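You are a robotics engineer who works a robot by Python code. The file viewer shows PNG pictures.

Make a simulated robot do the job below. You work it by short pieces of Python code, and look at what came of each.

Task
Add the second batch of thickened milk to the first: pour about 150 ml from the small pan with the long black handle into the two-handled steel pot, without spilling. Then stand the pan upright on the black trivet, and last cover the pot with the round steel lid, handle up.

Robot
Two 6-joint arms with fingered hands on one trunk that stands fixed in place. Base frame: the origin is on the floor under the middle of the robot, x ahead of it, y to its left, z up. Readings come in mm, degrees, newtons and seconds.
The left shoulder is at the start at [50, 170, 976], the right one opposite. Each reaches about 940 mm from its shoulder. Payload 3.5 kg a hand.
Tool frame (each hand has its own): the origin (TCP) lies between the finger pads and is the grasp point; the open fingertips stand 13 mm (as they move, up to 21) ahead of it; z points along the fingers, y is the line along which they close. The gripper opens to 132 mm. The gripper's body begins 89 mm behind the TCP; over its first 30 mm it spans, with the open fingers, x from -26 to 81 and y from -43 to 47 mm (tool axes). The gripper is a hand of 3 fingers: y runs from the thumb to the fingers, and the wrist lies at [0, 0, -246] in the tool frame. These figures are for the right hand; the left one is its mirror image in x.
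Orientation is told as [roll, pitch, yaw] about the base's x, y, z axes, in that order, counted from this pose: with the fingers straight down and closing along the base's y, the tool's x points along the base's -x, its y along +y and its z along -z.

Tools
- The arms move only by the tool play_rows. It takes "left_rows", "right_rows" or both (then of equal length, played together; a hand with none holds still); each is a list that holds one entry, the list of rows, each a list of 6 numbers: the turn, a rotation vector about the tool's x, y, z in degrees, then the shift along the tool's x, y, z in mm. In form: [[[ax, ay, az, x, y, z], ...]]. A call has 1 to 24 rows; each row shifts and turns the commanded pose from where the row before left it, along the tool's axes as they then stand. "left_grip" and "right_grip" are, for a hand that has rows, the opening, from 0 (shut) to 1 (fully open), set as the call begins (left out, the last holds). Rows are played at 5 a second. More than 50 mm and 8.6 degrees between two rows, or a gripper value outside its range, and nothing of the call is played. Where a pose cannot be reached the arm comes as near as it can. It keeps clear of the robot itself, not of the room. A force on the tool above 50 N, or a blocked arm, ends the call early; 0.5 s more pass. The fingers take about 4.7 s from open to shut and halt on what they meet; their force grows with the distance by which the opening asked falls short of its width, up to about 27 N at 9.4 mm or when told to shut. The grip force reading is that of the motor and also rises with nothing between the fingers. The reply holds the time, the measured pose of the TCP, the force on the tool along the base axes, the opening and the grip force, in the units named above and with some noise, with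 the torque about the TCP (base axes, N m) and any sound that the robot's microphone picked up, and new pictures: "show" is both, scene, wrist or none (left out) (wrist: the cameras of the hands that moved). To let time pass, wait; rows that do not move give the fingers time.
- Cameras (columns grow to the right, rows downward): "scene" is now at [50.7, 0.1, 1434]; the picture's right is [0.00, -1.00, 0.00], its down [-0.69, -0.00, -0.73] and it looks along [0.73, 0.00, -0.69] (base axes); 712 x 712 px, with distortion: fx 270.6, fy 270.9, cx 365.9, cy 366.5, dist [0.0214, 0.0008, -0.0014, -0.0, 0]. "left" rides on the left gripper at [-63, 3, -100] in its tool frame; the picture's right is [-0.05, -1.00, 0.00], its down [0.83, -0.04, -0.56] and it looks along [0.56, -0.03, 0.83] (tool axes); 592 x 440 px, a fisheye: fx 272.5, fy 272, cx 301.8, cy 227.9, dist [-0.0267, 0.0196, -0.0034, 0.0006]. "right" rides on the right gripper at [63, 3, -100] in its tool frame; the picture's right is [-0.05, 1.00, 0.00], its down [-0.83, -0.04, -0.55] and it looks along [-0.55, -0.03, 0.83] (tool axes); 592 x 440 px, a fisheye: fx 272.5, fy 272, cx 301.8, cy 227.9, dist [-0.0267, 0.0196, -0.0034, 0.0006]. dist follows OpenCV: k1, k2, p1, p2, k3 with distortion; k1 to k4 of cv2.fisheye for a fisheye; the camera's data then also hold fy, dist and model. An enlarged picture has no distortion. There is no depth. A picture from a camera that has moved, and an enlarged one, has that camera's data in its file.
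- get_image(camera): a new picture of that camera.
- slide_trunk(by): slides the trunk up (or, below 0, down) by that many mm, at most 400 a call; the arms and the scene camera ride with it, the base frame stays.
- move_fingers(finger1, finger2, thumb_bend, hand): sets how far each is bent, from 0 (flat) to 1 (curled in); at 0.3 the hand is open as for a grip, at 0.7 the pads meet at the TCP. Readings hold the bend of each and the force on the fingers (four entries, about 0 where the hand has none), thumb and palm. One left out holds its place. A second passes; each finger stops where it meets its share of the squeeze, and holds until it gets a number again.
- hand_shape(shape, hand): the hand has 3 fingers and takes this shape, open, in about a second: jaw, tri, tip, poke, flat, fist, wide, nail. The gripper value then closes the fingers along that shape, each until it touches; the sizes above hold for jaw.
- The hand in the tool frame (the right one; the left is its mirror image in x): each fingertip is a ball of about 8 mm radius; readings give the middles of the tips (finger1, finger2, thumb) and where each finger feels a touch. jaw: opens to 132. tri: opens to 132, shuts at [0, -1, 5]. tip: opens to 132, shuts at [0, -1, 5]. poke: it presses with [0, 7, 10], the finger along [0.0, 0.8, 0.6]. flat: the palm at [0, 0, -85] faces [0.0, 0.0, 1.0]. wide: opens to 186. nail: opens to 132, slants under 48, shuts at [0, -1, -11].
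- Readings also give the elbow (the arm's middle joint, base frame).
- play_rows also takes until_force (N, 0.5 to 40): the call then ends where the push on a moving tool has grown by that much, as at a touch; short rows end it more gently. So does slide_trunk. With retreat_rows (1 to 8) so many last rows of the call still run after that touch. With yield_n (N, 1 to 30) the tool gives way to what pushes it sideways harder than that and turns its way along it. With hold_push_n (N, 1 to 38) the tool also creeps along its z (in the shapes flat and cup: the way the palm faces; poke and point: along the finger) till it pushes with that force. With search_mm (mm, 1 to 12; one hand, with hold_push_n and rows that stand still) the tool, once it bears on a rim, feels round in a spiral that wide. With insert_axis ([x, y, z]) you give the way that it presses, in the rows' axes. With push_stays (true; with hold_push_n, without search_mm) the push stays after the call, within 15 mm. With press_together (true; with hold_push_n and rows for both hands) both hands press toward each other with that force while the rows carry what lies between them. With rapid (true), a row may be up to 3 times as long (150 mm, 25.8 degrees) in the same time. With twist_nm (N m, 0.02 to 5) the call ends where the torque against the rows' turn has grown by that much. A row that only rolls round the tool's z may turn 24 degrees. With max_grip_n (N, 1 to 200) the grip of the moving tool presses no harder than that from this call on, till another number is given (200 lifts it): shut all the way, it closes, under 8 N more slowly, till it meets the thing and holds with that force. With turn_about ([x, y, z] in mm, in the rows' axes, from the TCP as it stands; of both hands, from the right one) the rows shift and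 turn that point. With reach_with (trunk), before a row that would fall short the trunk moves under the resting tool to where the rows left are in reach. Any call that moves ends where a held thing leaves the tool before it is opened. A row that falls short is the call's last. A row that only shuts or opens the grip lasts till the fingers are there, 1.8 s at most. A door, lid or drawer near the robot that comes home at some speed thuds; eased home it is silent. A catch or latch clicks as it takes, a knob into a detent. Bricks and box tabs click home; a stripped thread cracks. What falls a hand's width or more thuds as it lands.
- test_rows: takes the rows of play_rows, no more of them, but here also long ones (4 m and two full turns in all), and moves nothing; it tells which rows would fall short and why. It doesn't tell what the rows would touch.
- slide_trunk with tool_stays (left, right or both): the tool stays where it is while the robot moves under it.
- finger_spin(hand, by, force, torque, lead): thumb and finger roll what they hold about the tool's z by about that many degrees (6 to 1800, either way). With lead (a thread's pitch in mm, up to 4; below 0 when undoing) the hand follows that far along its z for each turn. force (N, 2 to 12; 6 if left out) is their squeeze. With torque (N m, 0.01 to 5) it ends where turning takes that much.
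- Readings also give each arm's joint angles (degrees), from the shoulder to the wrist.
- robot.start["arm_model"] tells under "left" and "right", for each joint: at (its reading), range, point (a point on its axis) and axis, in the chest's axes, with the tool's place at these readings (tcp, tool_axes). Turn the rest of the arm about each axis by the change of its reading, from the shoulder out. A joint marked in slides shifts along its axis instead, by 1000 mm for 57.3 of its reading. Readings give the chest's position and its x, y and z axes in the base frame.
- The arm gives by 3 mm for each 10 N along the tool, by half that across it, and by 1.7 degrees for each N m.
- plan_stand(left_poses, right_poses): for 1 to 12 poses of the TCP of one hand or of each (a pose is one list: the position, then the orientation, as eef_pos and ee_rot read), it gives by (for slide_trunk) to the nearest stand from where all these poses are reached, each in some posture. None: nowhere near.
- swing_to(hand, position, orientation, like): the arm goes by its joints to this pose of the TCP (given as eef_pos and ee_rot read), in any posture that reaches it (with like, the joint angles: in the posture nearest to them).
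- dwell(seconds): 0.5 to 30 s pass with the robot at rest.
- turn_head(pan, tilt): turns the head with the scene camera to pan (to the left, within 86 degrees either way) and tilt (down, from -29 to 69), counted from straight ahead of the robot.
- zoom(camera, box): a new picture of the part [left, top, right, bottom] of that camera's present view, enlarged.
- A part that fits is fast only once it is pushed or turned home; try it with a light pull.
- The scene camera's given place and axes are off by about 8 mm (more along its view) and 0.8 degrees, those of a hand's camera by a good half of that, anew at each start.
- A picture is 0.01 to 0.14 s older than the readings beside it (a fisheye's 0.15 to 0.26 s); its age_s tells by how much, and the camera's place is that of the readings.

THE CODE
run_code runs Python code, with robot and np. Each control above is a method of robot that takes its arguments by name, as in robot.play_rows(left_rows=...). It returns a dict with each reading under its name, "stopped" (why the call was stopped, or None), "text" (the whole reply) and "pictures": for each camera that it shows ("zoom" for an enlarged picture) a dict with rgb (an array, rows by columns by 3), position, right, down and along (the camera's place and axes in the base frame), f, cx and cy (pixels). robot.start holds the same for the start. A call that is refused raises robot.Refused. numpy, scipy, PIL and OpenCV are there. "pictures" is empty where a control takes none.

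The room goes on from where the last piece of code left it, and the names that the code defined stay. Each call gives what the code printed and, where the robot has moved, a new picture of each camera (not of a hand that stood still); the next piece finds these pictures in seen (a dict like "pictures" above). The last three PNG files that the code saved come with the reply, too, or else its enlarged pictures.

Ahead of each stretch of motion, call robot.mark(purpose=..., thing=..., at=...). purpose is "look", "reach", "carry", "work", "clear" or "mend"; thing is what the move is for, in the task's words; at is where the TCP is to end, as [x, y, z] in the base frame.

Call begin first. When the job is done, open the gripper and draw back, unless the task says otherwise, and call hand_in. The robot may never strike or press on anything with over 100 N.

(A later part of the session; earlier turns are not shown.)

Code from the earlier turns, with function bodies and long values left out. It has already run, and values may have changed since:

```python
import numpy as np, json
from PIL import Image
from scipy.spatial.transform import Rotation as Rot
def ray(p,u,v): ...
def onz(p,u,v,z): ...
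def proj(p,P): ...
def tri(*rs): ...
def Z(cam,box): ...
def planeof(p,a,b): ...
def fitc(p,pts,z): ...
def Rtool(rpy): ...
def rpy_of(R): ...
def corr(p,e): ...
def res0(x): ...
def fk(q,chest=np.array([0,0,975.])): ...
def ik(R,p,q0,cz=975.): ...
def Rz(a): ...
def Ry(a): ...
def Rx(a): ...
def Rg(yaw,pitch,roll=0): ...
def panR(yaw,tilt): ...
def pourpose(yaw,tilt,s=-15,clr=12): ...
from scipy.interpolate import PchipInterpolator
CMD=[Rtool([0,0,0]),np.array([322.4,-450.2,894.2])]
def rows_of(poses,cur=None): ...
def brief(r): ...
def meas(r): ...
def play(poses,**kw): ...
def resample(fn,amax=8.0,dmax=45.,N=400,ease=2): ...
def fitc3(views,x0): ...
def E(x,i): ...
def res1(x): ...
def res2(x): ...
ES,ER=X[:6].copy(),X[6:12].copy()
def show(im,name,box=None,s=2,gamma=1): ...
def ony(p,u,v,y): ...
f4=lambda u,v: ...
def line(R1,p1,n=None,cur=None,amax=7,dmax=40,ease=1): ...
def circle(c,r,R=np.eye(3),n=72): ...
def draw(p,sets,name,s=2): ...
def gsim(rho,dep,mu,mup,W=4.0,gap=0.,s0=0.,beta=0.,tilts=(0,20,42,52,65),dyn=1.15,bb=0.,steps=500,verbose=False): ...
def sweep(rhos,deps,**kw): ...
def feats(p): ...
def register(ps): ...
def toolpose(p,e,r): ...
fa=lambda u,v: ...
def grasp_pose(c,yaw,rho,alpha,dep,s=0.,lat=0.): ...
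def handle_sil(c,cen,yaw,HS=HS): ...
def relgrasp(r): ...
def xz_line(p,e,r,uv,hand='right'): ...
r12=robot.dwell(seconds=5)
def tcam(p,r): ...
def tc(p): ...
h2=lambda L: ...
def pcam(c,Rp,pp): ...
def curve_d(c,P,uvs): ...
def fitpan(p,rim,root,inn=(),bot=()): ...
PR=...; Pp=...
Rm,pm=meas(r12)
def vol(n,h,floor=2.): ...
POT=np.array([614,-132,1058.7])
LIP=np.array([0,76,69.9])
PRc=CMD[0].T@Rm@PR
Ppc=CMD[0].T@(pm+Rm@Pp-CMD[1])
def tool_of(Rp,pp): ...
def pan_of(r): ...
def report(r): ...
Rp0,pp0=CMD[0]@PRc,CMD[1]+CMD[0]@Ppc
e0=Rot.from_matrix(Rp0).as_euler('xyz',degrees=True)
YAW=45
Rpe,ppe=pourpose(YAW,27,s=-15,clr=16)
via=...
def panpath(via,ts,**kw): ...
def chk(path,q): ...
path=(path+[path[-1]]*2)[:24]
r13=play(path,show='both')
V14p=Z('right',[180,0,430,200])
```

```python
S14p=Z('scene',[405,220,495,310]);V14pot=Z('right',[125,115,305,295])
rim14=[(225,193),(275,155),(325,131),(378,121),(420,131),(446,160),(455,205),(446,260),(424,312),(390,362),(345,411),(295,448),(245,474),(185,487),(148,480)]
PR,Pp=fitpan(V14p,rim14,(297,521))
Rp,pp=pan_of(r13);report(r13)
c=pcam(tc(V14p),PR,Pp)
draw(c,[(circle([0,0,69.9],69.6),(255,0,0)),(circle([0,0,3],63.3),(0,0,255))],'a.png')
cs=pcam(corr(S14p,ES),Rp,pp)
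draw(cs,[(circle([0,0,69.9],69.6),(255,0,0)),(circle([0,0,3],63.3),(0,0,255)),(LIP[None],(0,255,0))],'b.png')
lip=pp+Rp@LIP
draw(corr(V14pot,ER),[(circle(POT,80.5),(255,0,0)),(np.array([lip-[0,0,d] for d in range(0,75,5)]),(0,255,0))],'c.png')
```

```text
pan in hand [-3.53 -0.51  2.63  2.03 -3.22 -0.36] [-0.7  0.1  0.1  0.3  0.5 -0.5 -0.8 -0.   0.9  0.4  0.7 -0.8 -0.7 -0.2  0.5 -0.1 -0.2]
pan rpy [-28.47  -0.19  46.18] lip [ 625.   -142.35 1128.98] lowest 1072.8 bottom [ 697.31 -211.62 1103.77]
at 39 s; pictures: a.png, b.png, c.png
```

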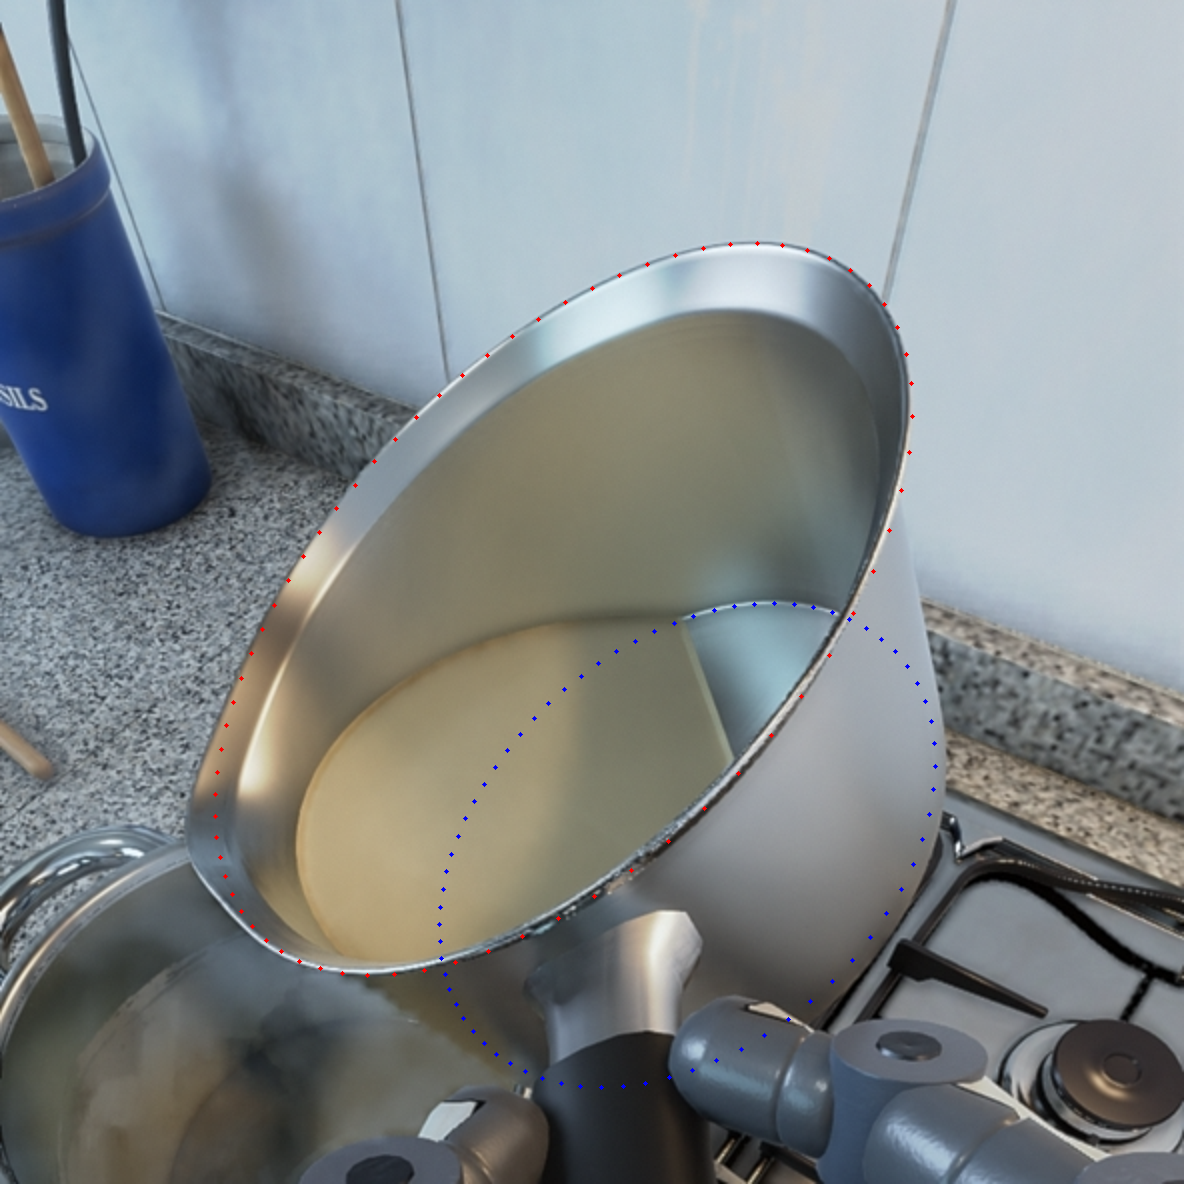

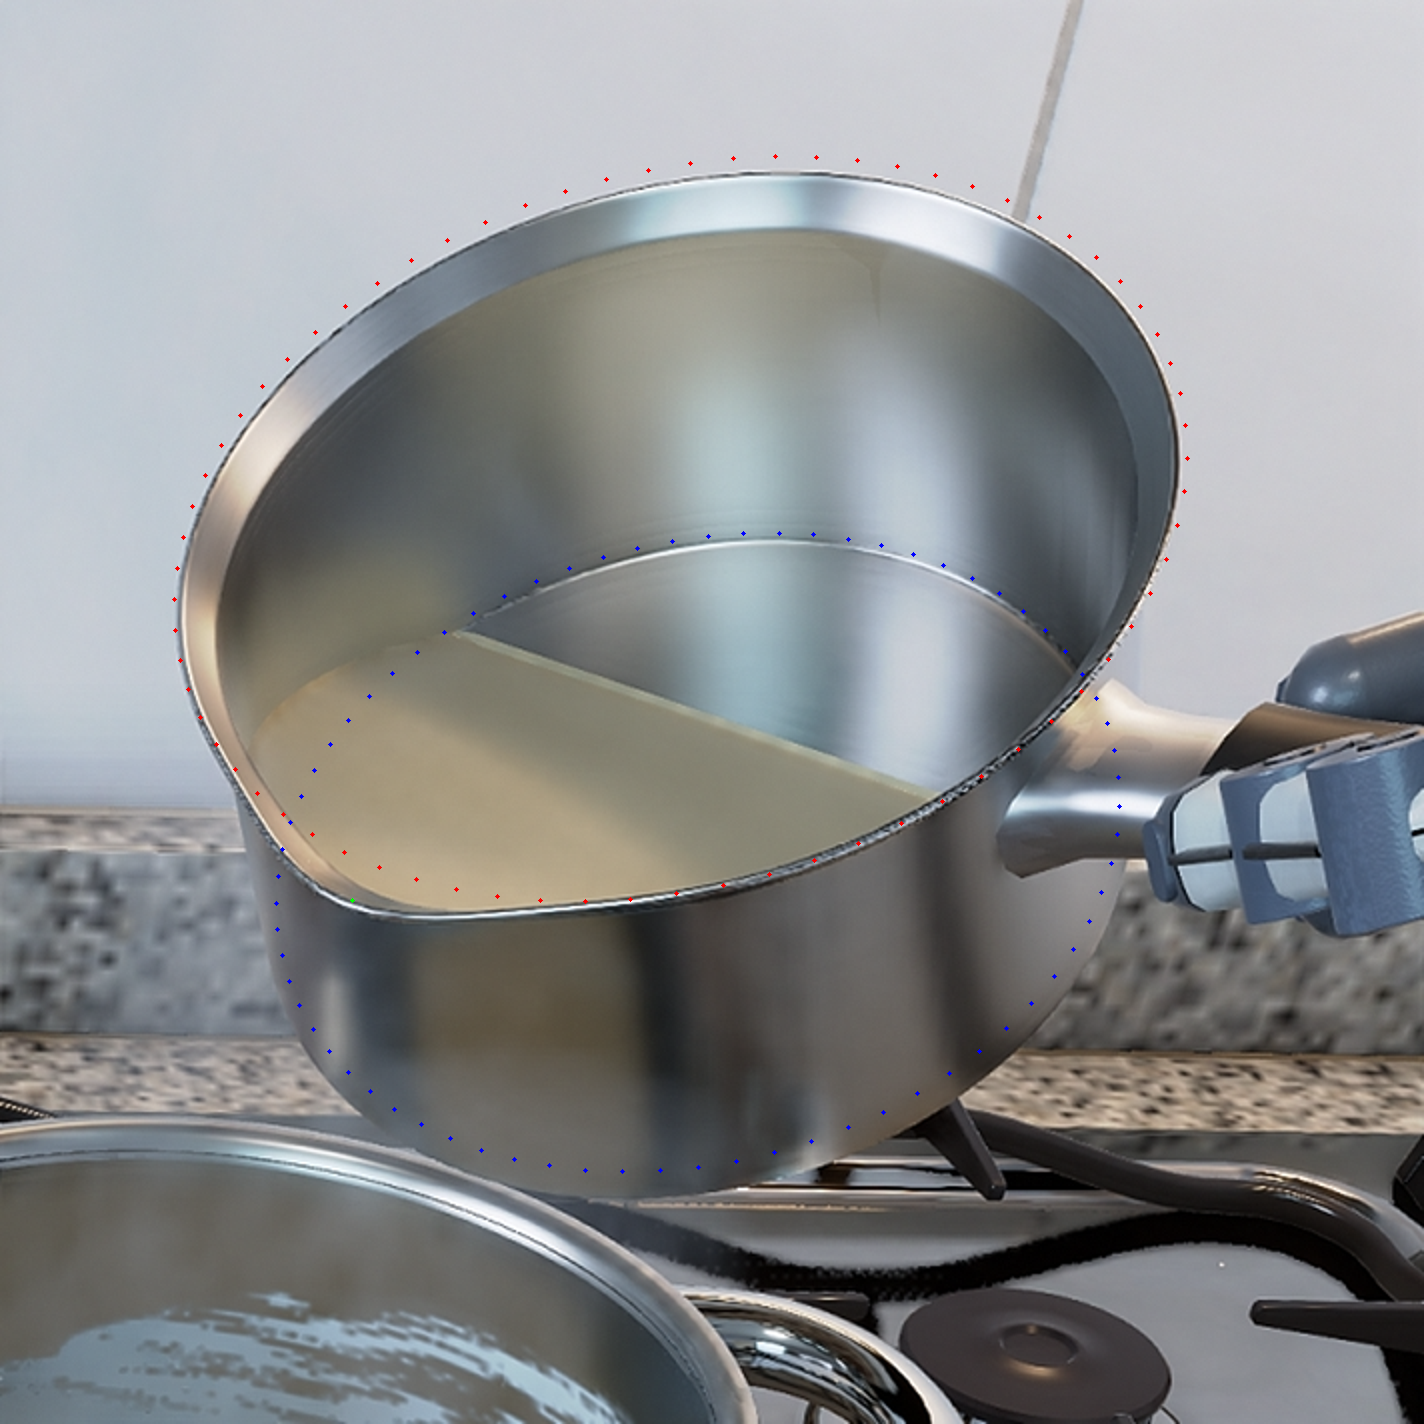

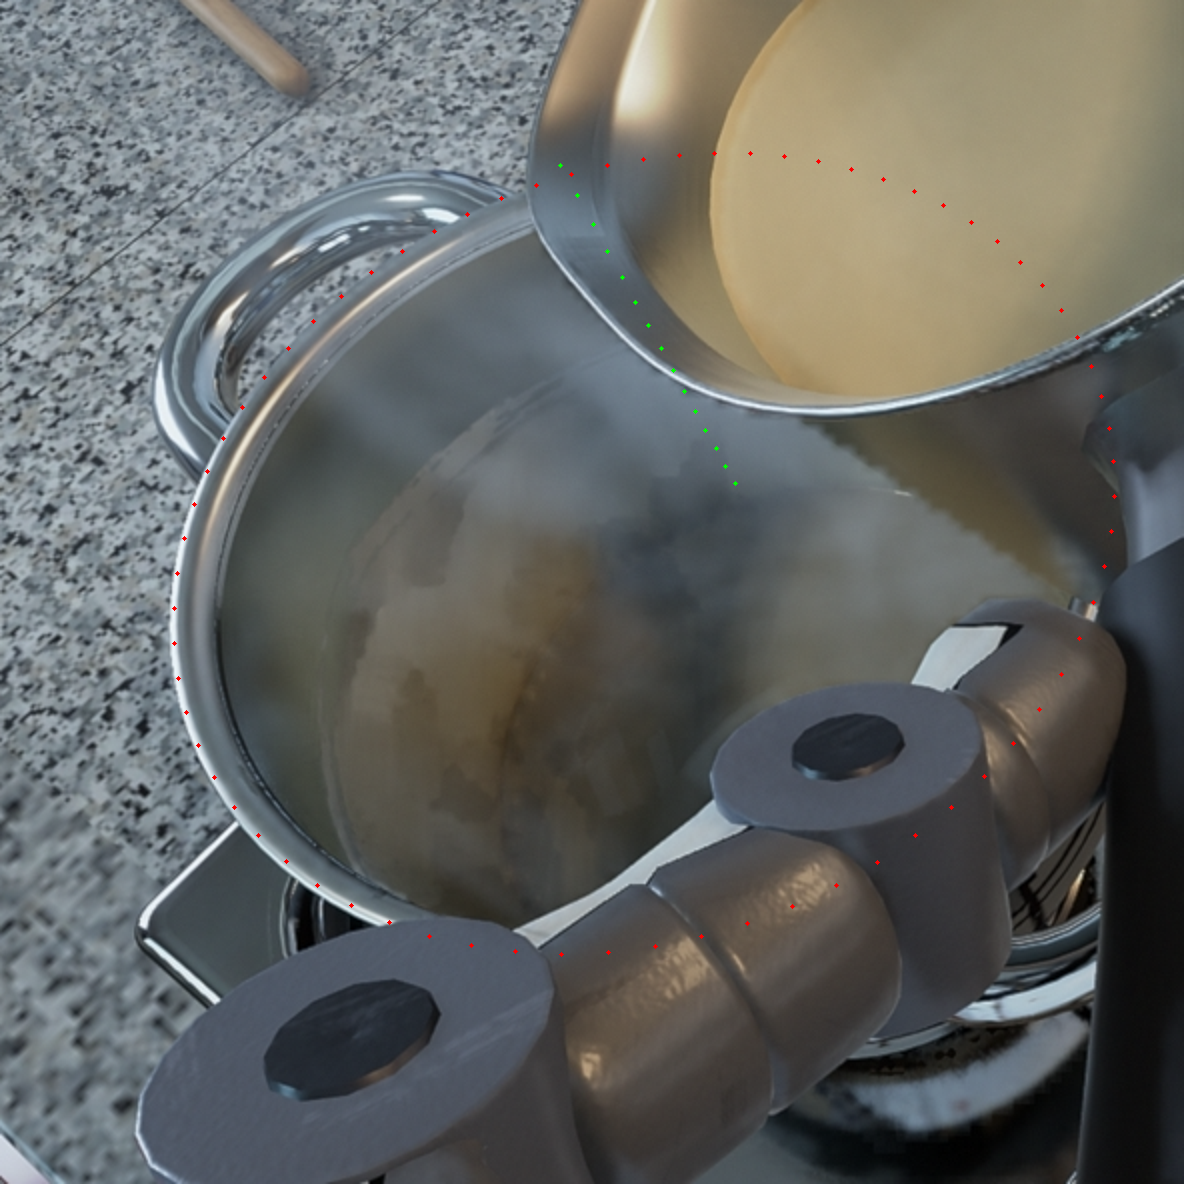

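```python
def oncyl(c,u,v,r=63.8):
    o,d=ray(c,u,v);a=d[:2]@d[:2];b=o[:2]@d[:2];cc=o[:2]@o[:2]-r*r;return o+d*(-b+np.sqrt(max(b*b-a*cc,0)))/a
def gauge(p,r,wall,chord,floor=3.):
    c=pcam(tc(p),PR,Pp);Rp,pp=pan_of(r);n=Rp[2]
    P=np.array([oncyl(c,*uv) for uv in wall]+[onz(c,*uv,floor) for uv in chord]);h=P@n
    print(P,h,'vol',vol(n,np.median(h),floor).round(1),'lip head',(np.median(h)-n@LIP).round(1))
gauge(V14p,r13,h2([(297,840),(312,780),(360,715),(440,660),(540,625)]),h2([(684,623),(736,755)]))
for uv in h2([(465,630),(935,795)]): print(onz(cs,uv[0],uv[1]-4,3))
```

```text
[[  2.72  63.74  53.07]
 [ 21.06  60.22  50.54]
 [ 40.6   49.22  44.17]
 [ 56.02  30.53  33.84]
 [ 63.39   7.18  21.11]
 [ 57.17 -24.03   3.  ]
 [  8.68 -24.7    3.  ]] [16.27 15.78 15.5  15.38 15.35 14.28 14.44] vol 211.0 lip head -9.8
[ 57.56 -24.67   3.  ]
[-28.45 -24.21   3.  ]
at 39 s; pictures: none, as the robot has not moved
```

```python
def updateC(r):
    global PRc,Ppc
    Rm,pm=meas(r);PRc=CMD[0].T@Rm@PR;Ppc=CMD[0].T@(pm+Rm@Pp-CMD[1])
PRc_up,Ppc_up=PRc.copy(),Ppc.copy()
updateC(r13);YAW=46
tl=[30,32.5,35,37.5,39.5,41,42.3,43.5,44.7,45.9,47.1,48.3,49.5,50.7,52]
ss=np.interp(np.arange(len(tl)),[-1,4],[-15,2]);cl=np.interp(np.arange(len(tl)),[-1,4],[14,9])
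ps=[tool_of(*pourpose(YAW,t,s,c)) for t,s,c in zip(tl,ss,cl)]
print(np.array(rows_of(ps)).round(1)[:3],ik(*tool_of(*pourpose(YAW,68,2,9)),r13['right_joint angles'],936))
robot.mark(purpose='work',thing='pour about 150 ml of thickened milk from the small pan into the steel pot',at=[float(v) for v in ps[-1][1].round()])
r14=play(ps,show='both');report(r14)
V15p=Z('right',[180,0,430,200]);S15=Z('scene',[365,225,485,345])
```

```text
[[-1.   0.1 -1.2 -0.8 -4.5 -0.7]
 [-1.3  0.4 -2.1 -0.4 -4.6 -0.6]
 [-1.3  0.4 -2.1 -0.4 -4.7 -0.7]] [ 24.14 131.87   0.     0.44  41.7  -71.61  15.7 ]
stopped None t 42.3
  right_eef_pos [575.5, -240.3, 1150.9]
  right_ee_rot [42.9, 53.3, -107.3]
  right_contact_force [0.3, -0.7, -5.5]
  right_wrist_torque [-0.3, 0.38, 0.0]
  right_grip_width 14.9
  right_grip_force 27.0
  right_finger forces [12.1, 14.1, 0.0, 0.1, 24.9, 3.4]
  right_fingertips [[12.9, 15.3, 4.5], [-12.8, 9.6, 5.0], [0.1, -16.4, 4.0]]
  right_joint angles [26.4, 131.9, 0.0, 3.6, 44.1, -82.0, 27.9]
  chest position [1.1, 0.4, 936.6]
 * right_touch [[8.5, 10.8, 6.6], [-7.7, 7.5, 3.2], [-1.6, -11.0, 4.6]]
 * right joints allow a turn about the tool's z of [140.0, -200.0]
  cmd [ 574.54 -240.45 1151.23] [  43.97   53.42 -106.33]
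pan rpy [-52.1    0.16  46.01] lip [ 611.58 -128.86 1100.41] lowest 1066.2 bottom [ 684.89 -199.56 1117.45]
at 44 s; pictures: scene, right, 092_zoom.png, 093_zoom.png
```

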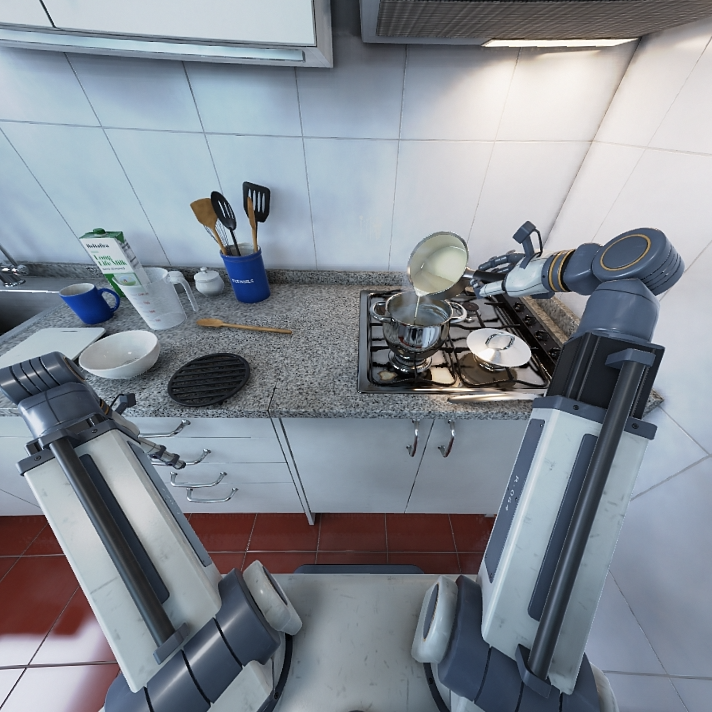

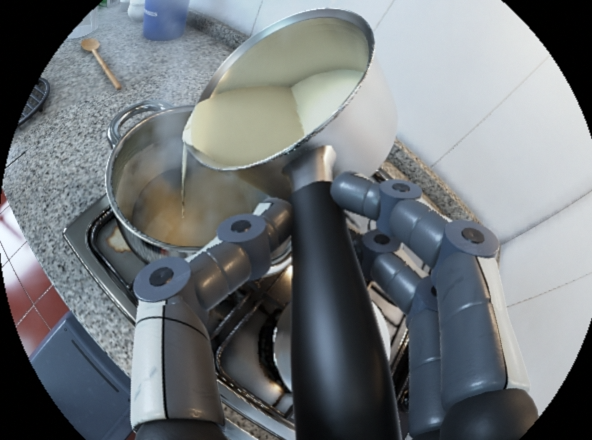

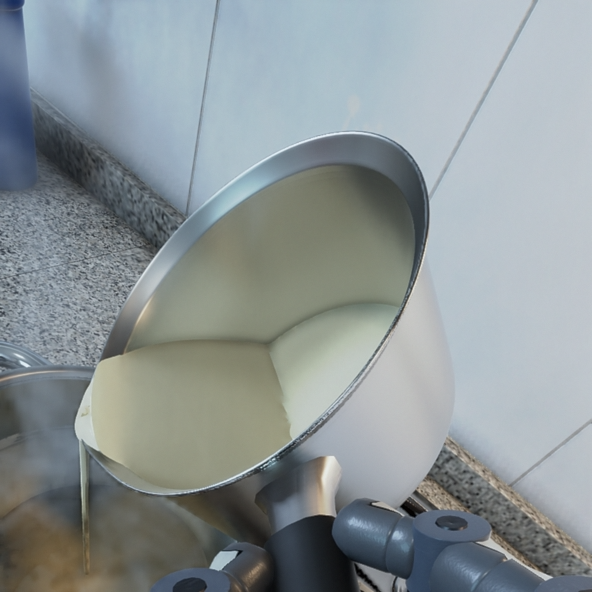

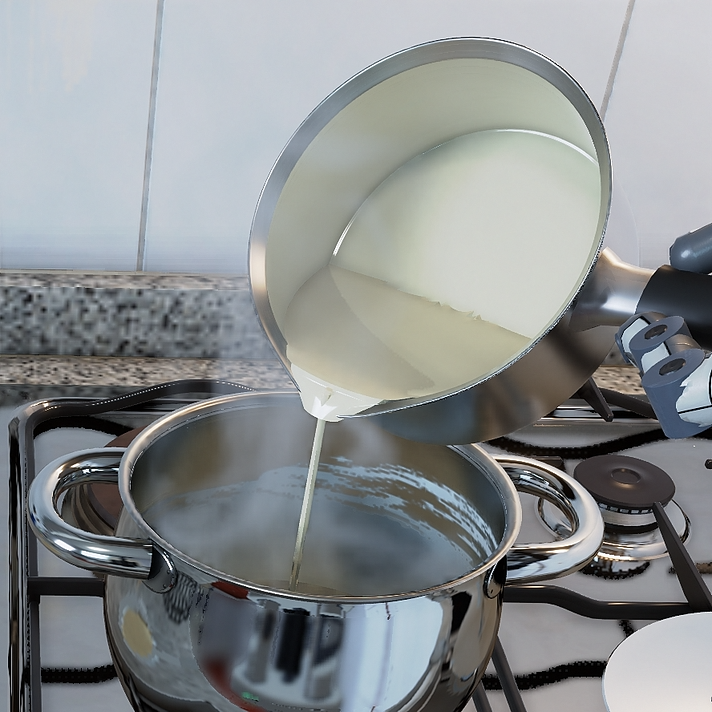

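```python
rim15=[(187,217),(235,177),(290,145),(350,131),(395,143),(421,172),(430,215),(422,265),(402,315),(372,365),(330,415),(285,451),(235,478),(175,495),(140,492)]
PR,Pp=fitpan(V15p,rim15,(296,521));report(r14)
gauge(V15p,r14,[(135,350),(170,342),(210,340),(250,342)],[(270,347),(291,438)])
V16p=Z('right',[180,0,430,200]);S16=Z('scene',[395,215,535,355])
c=pcam(tc(V16p),PR,Pp)
draw(c,[(circle([0,0,69.9],69.6),(255,0,0)),(circle([0,0,3],63.3),(0,0,255))],'a.png');Image.fromarray(S16['rgb']).save('b.png')
```

```text
pan in hand [-3.   -0.96  7.2   1.68  4.51  1.42] [-0.  -0.7  0.2  0.6 -0.3 -0.1  0.1 -0.4 -0.5  0.3  1.4  0.1 -1.6 -0.4  0.6 -0.4 -0.7]
pan rpy [-51.46   3.37  49.3 ] lip [ 602.29 -129.25 1096.96] lowest 1061.9 bottom [ 680.25 -195.07 1112.83]
[[39.9  49.78 59.13]
 [50.48 39.02 46.02]
 [58.33 25.84 29.67]
 [62.77 11.39 12.4 ]
 [62.59  4.4   3.  ]
 [-1.53 10.66  3.  ]] [-4.44 -4.81 -5.15 -4.87 -5.25 -6.37] vol 153.5 lip head 10.9
at 44 s; pictures: a.png, b.png
```

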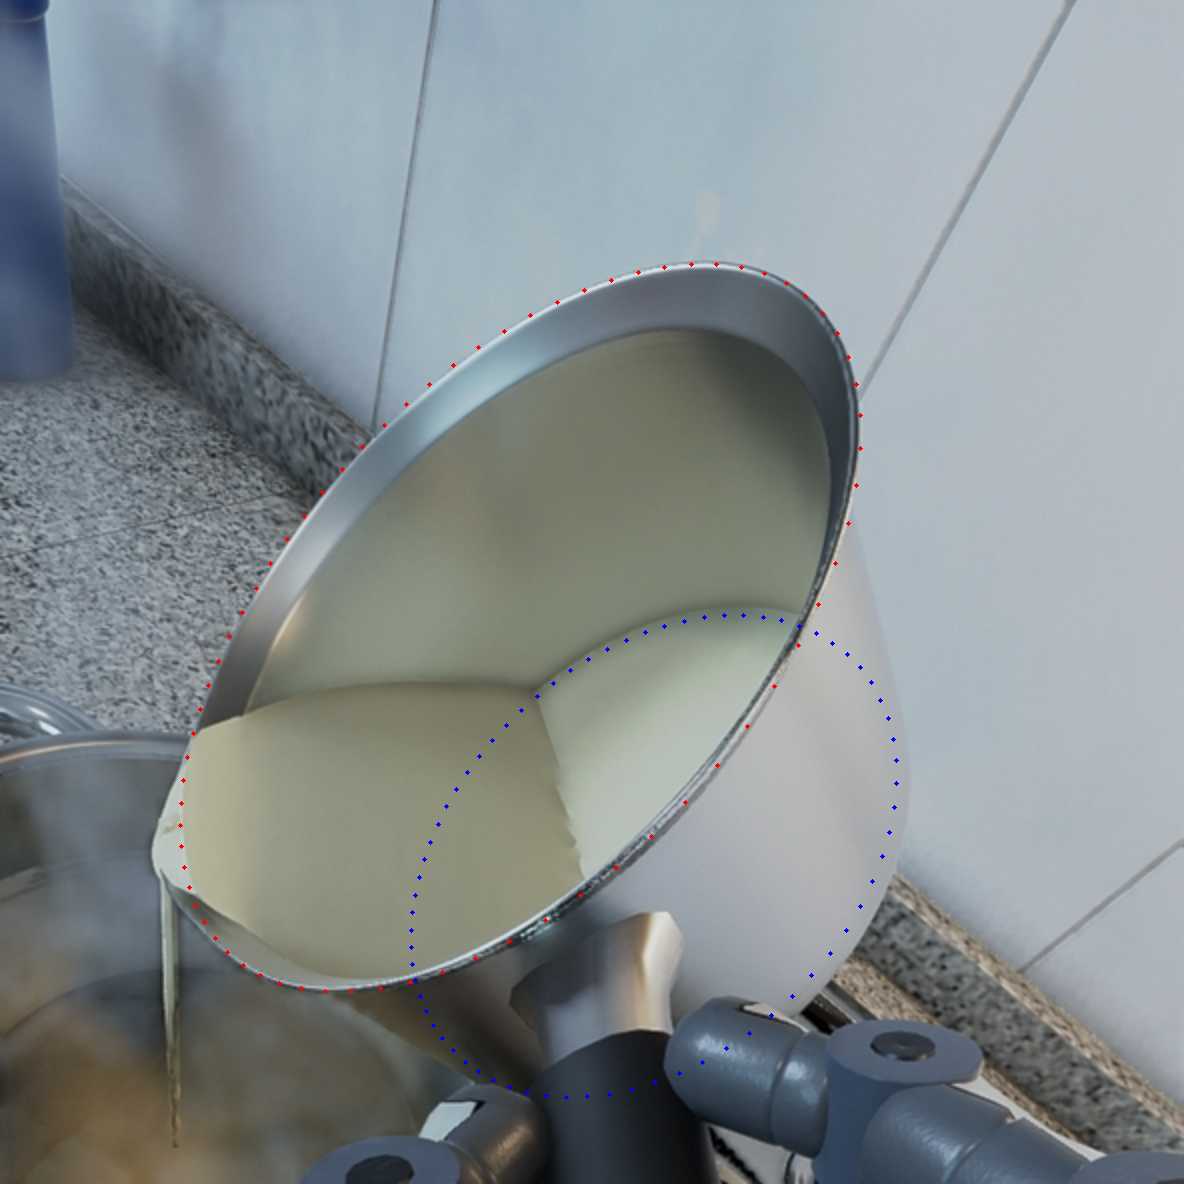

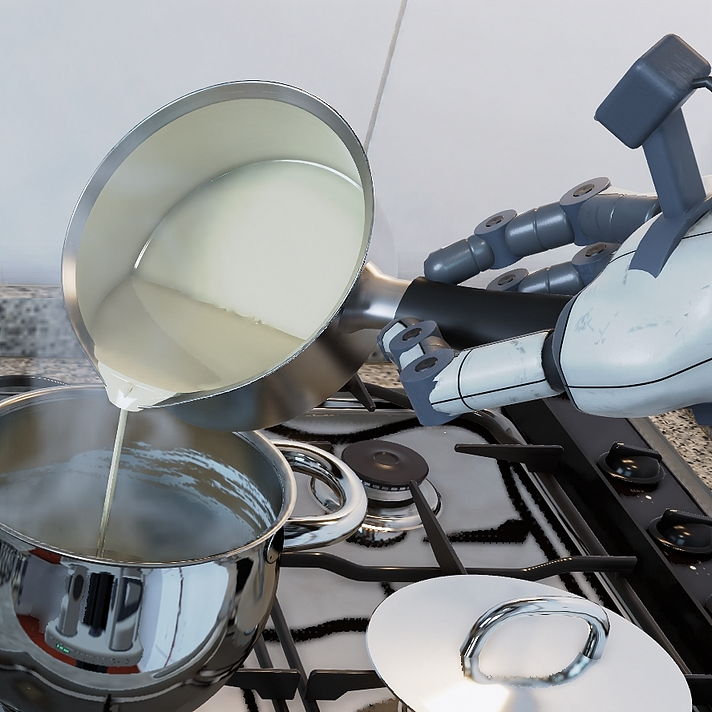

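```python
A=r14['pictures']['right']['rgb'].mean(2);Bq=robot.get_image(camera='right')['pictures']['right'];B=Bq['rgb'].mean(2)
show(np.stack([A,B,B],-1).astype(np.uint8),'a.png',[100,0,520,440],2.5)
A=r13['pictures']['right']['rgb'].mean(2)
show(np.stack([A,B,B],-1).astype(np.uint8),'b.png',[100,0,520,440],2.5)
show(r14['pictures']['right']['rgb'],'c.png',[100,0,520,440],2)
print(np.abs(V15p['rgb'].astype(int)-V16p['rgb']).mean(),Bq['age_s'])
```

```text
8.06663356768931 0.238
at 44 s; pictures: a.png, b.png, c.png
```

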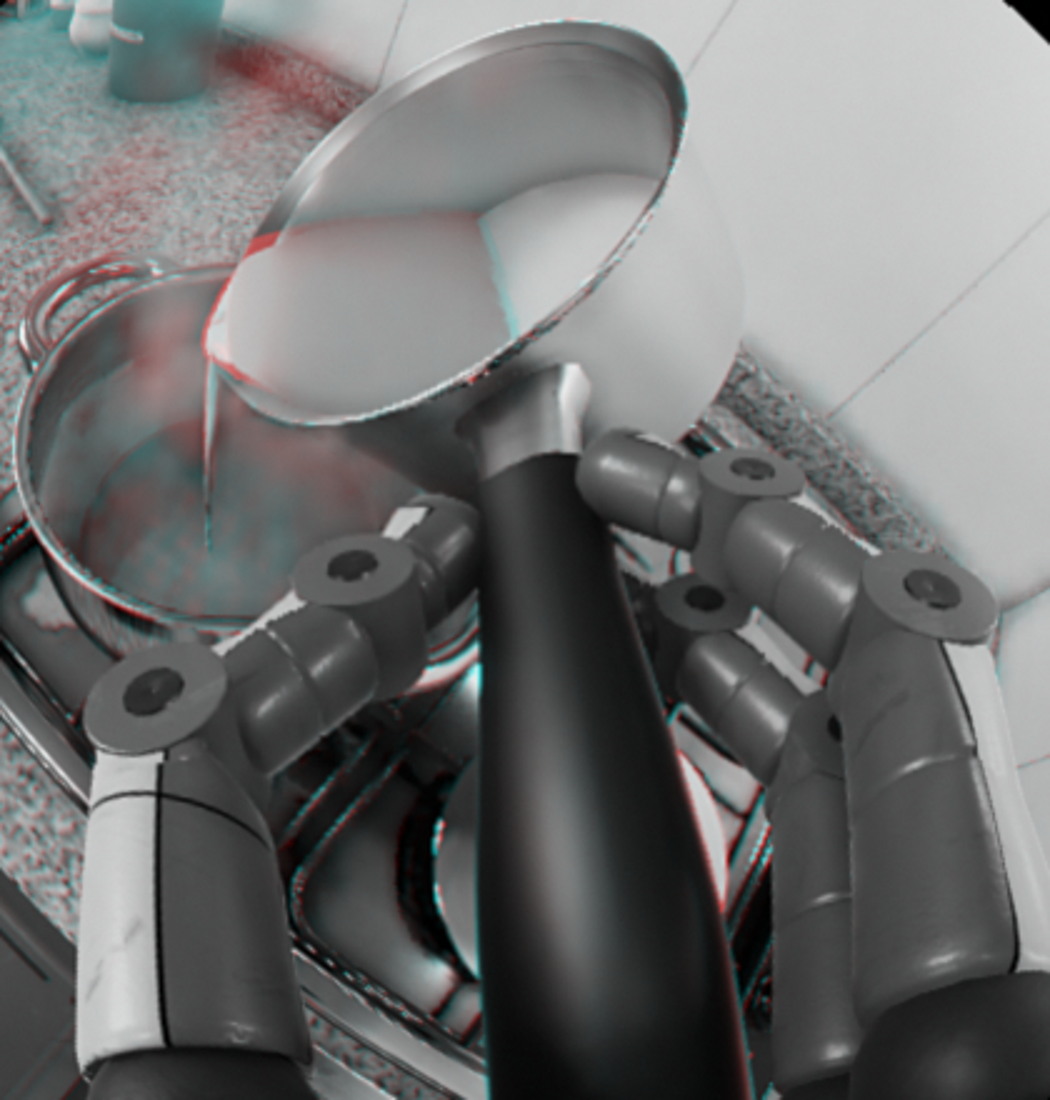

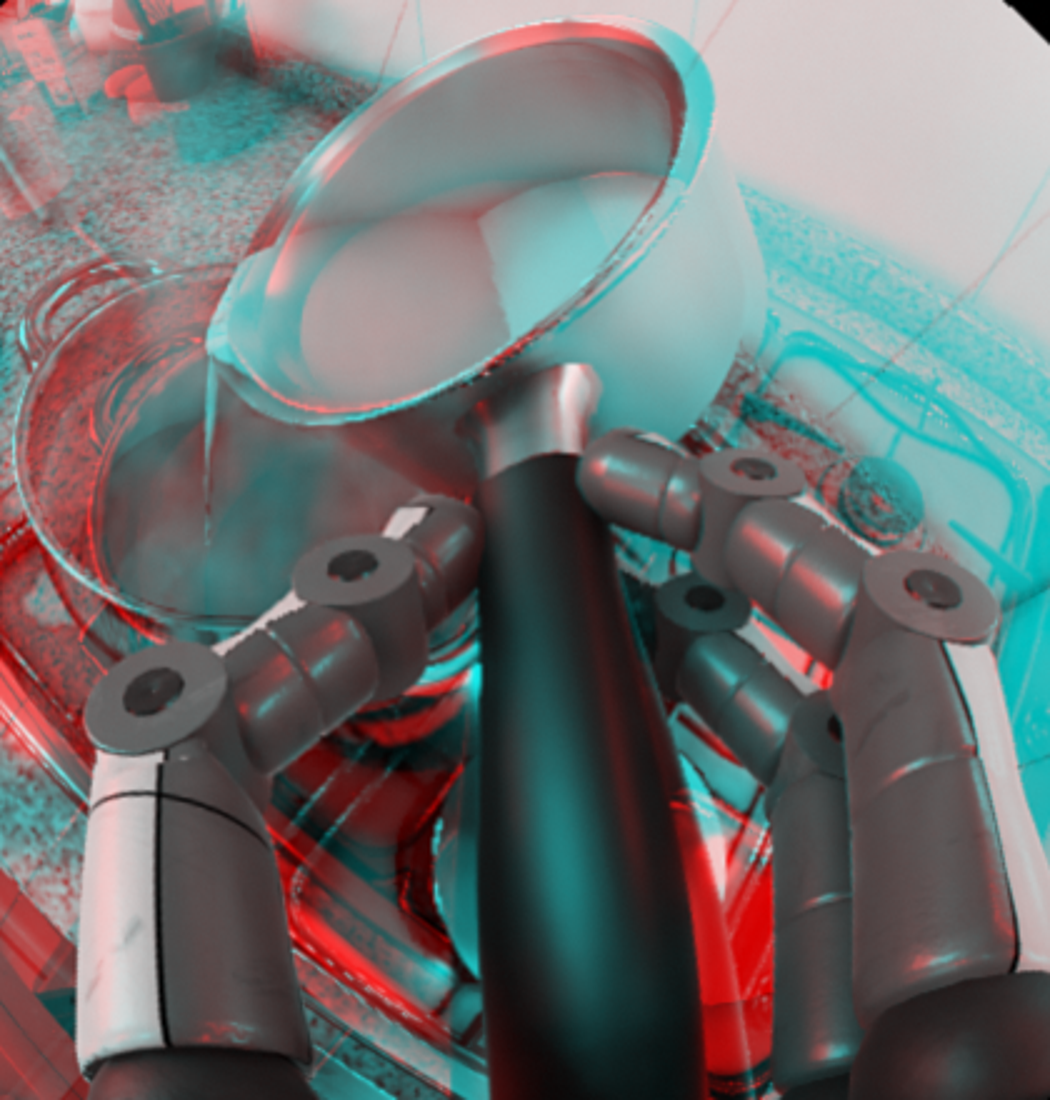

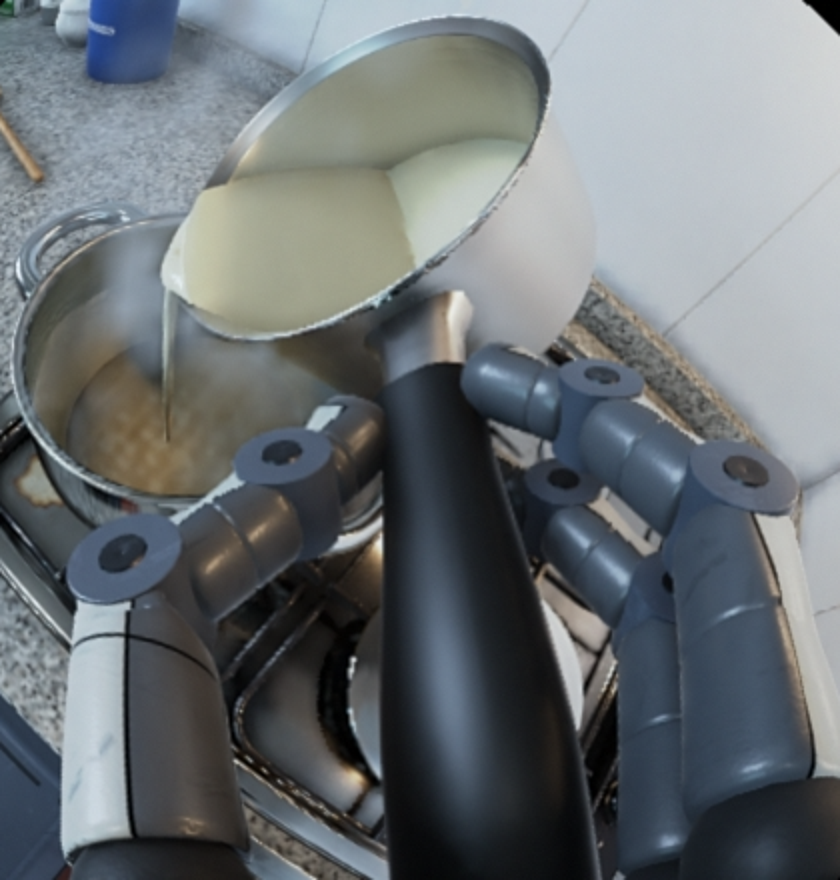

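```python
updateC(r14)
def pourpose2(yaw,tilt,pitch,s=0,clr=9,off=(0,0)):
    Rp=Rz(yaw)@Ry(pitch)@Rx(-tilt);d=Rz(yaw)@[0,1,0]
    low=(circle([0,0,0],65,Rp)-Rp@LIP)[:,2].min()
    lip=POT+s*d+[off[0],off[1],clr-low]
    return Rp,lip-Rp@LIP
tgt=tool_of(*pourpose2(54,55.5,-5,0,9))
print(ik(*tgt,r14['right_joint angles'],936),ik(*tool_of(*pourpose2(54,66,-6,0,9)),r14['right_joint angles'],936))
ps=line(*tgt,n=16)+[tgt]*8
r15=play(ps,show='wrist')
V17p=Z('right',[180,0,430,200]);S17=Z('scene',[365,225,485,345])
```

```text
[ 29.99 125.56   0.     2.74  57.41 -75.42  17.26] [ 29.68 124.19   0.     0.62  59.7  -68.35   7.16]
stopped None t 48.9
  right_eef_pos [590.6, -250.8, 1140.9]
  right_ee_rot [56.8, 58.9, -91.1]
  right_contact_force [-0.5, 0.6, -5.7]
  right_wrist_torque [-0.27, 0.33, -0.03]
  right_grip_width 14.9
  right_grip_force 26.7
  right_finger forces [12.3, 14.4, 0.0, 0.0, 25.4, 3.2]
  right_fingertips [[12.9, 15.3, 4.5], [-12.8, 9.6, 5.0], [0.1, -16.4, 4.0]]
  right_joint angles [30.1, 125.6, 0.0, 2.9, 57.3, -75.8, 17.7]
  chest position [1.1, 0.3, 936.6]
 * left_mean force [-0.15, 0.13, -0.01]
 * right_mean force [0.04, -0.03, -5.02]
 * right_touch [[9.1, 10.8, 5.3], [-8.0, 7.5, 3.1], [-1.1, -10.8, 3.4]]
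 * right joints allow a turn about the tool's z of [150.0, -190.0]
  cmd [ 588.42 -248.79 1140.68] [ 57.76  58.67 -90.23]
at 51 s; pictures: scene, right, 099_zoom.png, 100_zoom.png
```

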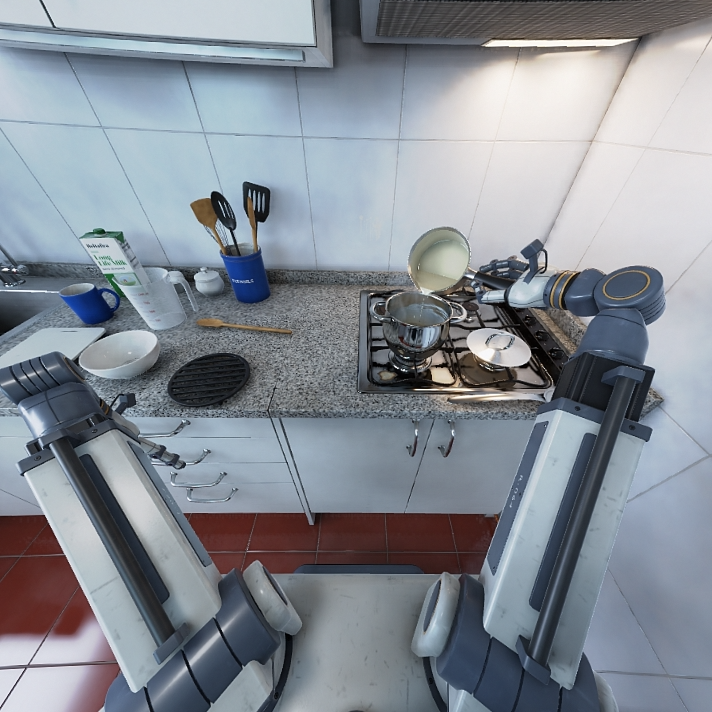

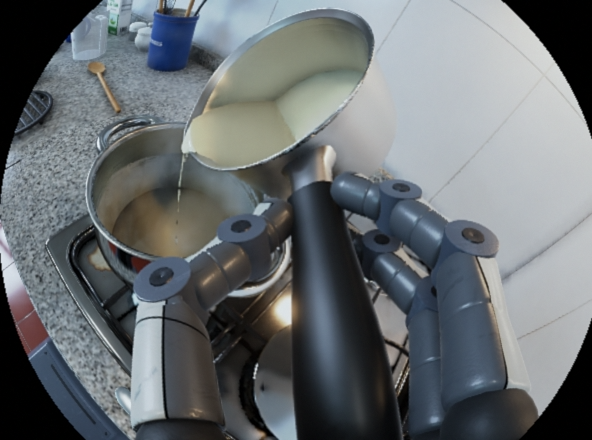

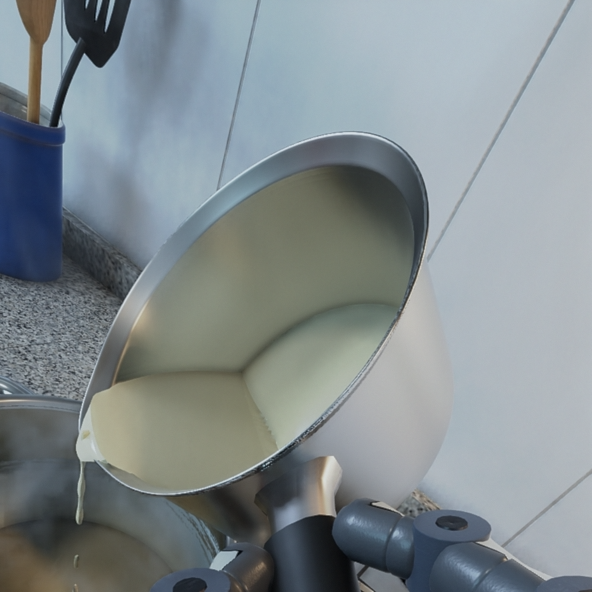

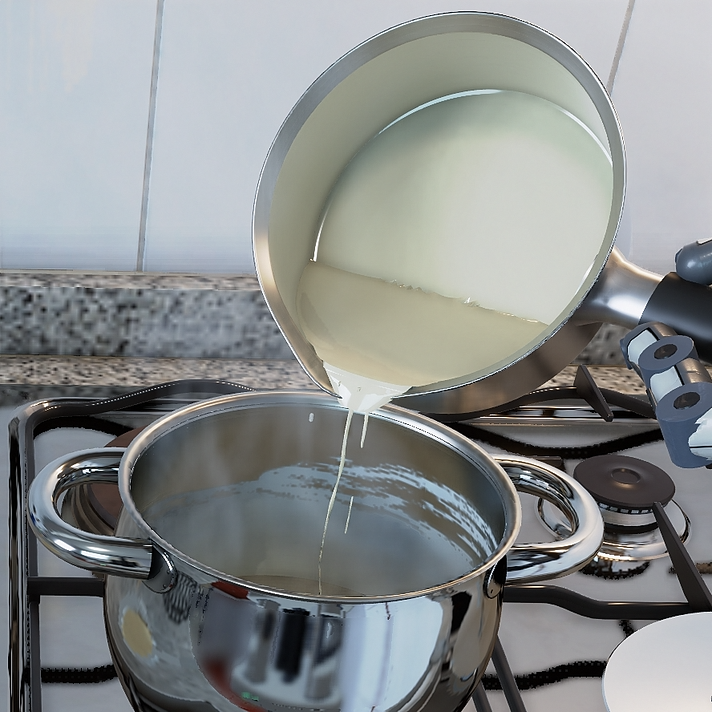

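```python
PR,Pp=fitpan(V17p,[(u-.7,v+.3) for u,v in rim15],(296,521));report(r15)
gauge(V17p,r15,[(125,381),(160,374),(200,371),(230,372)],[(244,375),(278,449)])
V18p=Z('right',[180,0,430,200]);S18=Z('scene',[365,225,485,345])
show(V18p['rgb'],'a.png',[40,280,400,592],3)
```

```text
pan in hand [-2.96 -0.95  7.36  1.56  4.76  1.53] [-0.  -0.7  0.2  0.6 -0.3 -0.1  0.1 -0.4 -0.5  0.3  1.4  0.1 -1.6 -0.4  0.6 -0.4 -0.7]
pan rpy [-55.48  -5.13  54.09] lip [ 614.93 -134.19 1099.19] lowest 1068.5 bottom [ 695.26 -194.89 1122.11]
[[26.73 57.93 58.85]
 [40.03 49.68 43.36]
 [51.24 38.01 24.55]
 [57.26 28.14  9.38]
 [56.85 23.2   3.  ]
 [-2.95 18.45  3.  ]] [-11.93 -12.72 -12.75 -12.68 -12.26 -13.71] vol 118.4 lip head 10.2
at 56 s; pictures: a.png
```

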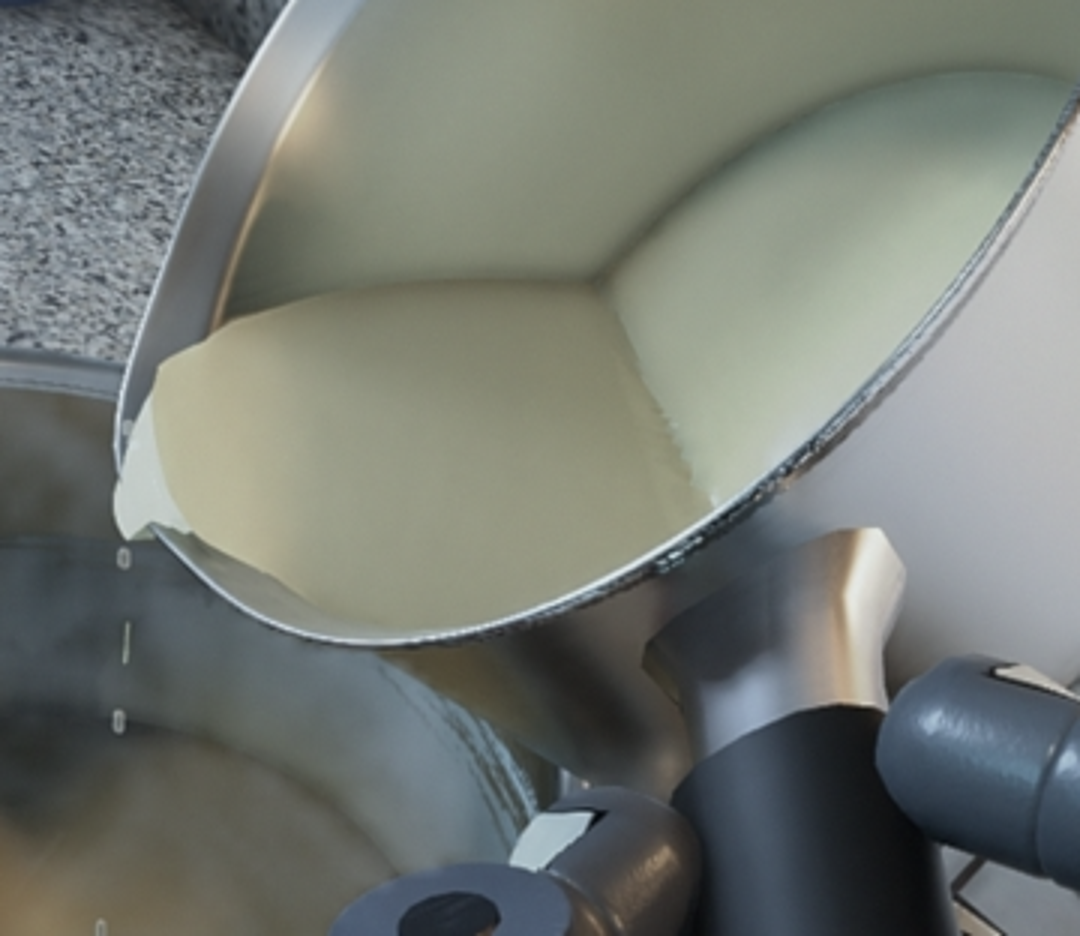

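```python
updateC(r15)
tgt=tool_of(*pourpose2(58,62,-9,0,11,off=(3,5)))
print(ik(*tgt,r15['right_joint angles'],936),ik(*tool_of(*pourpose2(62,70,-11,0,11,off=(3,5))),r15['right_joint angles'],936))
ps=line(*tgt,n=16)+[tgt]*8
r16=play(ps,show='wrist')
V19p=Z('right',[180,0,430,200]);S19=Z('scene',[365,225,485,345])
```

```text
[ 30.46 121.63   0.     1.83  65.22 -71.25   6.98] [ 31.36 117.73   0.     1.2   73.07 -68.92  -5.45]
stopped None t 65.8
  right_eef_pos [593.7, -244.8, 1132.0]
  right_ee_rot [70.6, 57.7, -76.7]
  right_contact_force [1.1, -0.1, -4.5]
  right_wrist_torque [-0.25, 0.31, 0.0]
  right_grip_width 14.8
  right_grip_force 27.1
  right_finger forces [11.5, 15.7, 0.0, 0.1, 25.9, 2.9]
  right_fingertips [[12.9, 15.3, 4.5], [-12.6, 9.8, 3.6], [0.1, -16.4, 4.0]]
  right_joint angles [30.6, 121.9, 0.0, 1.9, 64.7, -71.5, 7.9]
  chest position [1.1, 0.3, 936.6]
 * left_mean force [0.16, -0.03, 0.1]
 * right_mean force [0.05, -0.07, -4.78]
 * right_touch [[9.2, 10.8, 4.5], [-7.8, 7.3, 3.2], [-1.5, -10.4, 4.3]]
 * right joints allow a turn about the tool's z of [160.0, -180.0]
  cmd [ 591.44 -242.73 1132.3 ] [ 71.77  57.31 -75.22]
at 68 s; pictures: scene, right, 105_zoom.png, 106_zoom.png
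```

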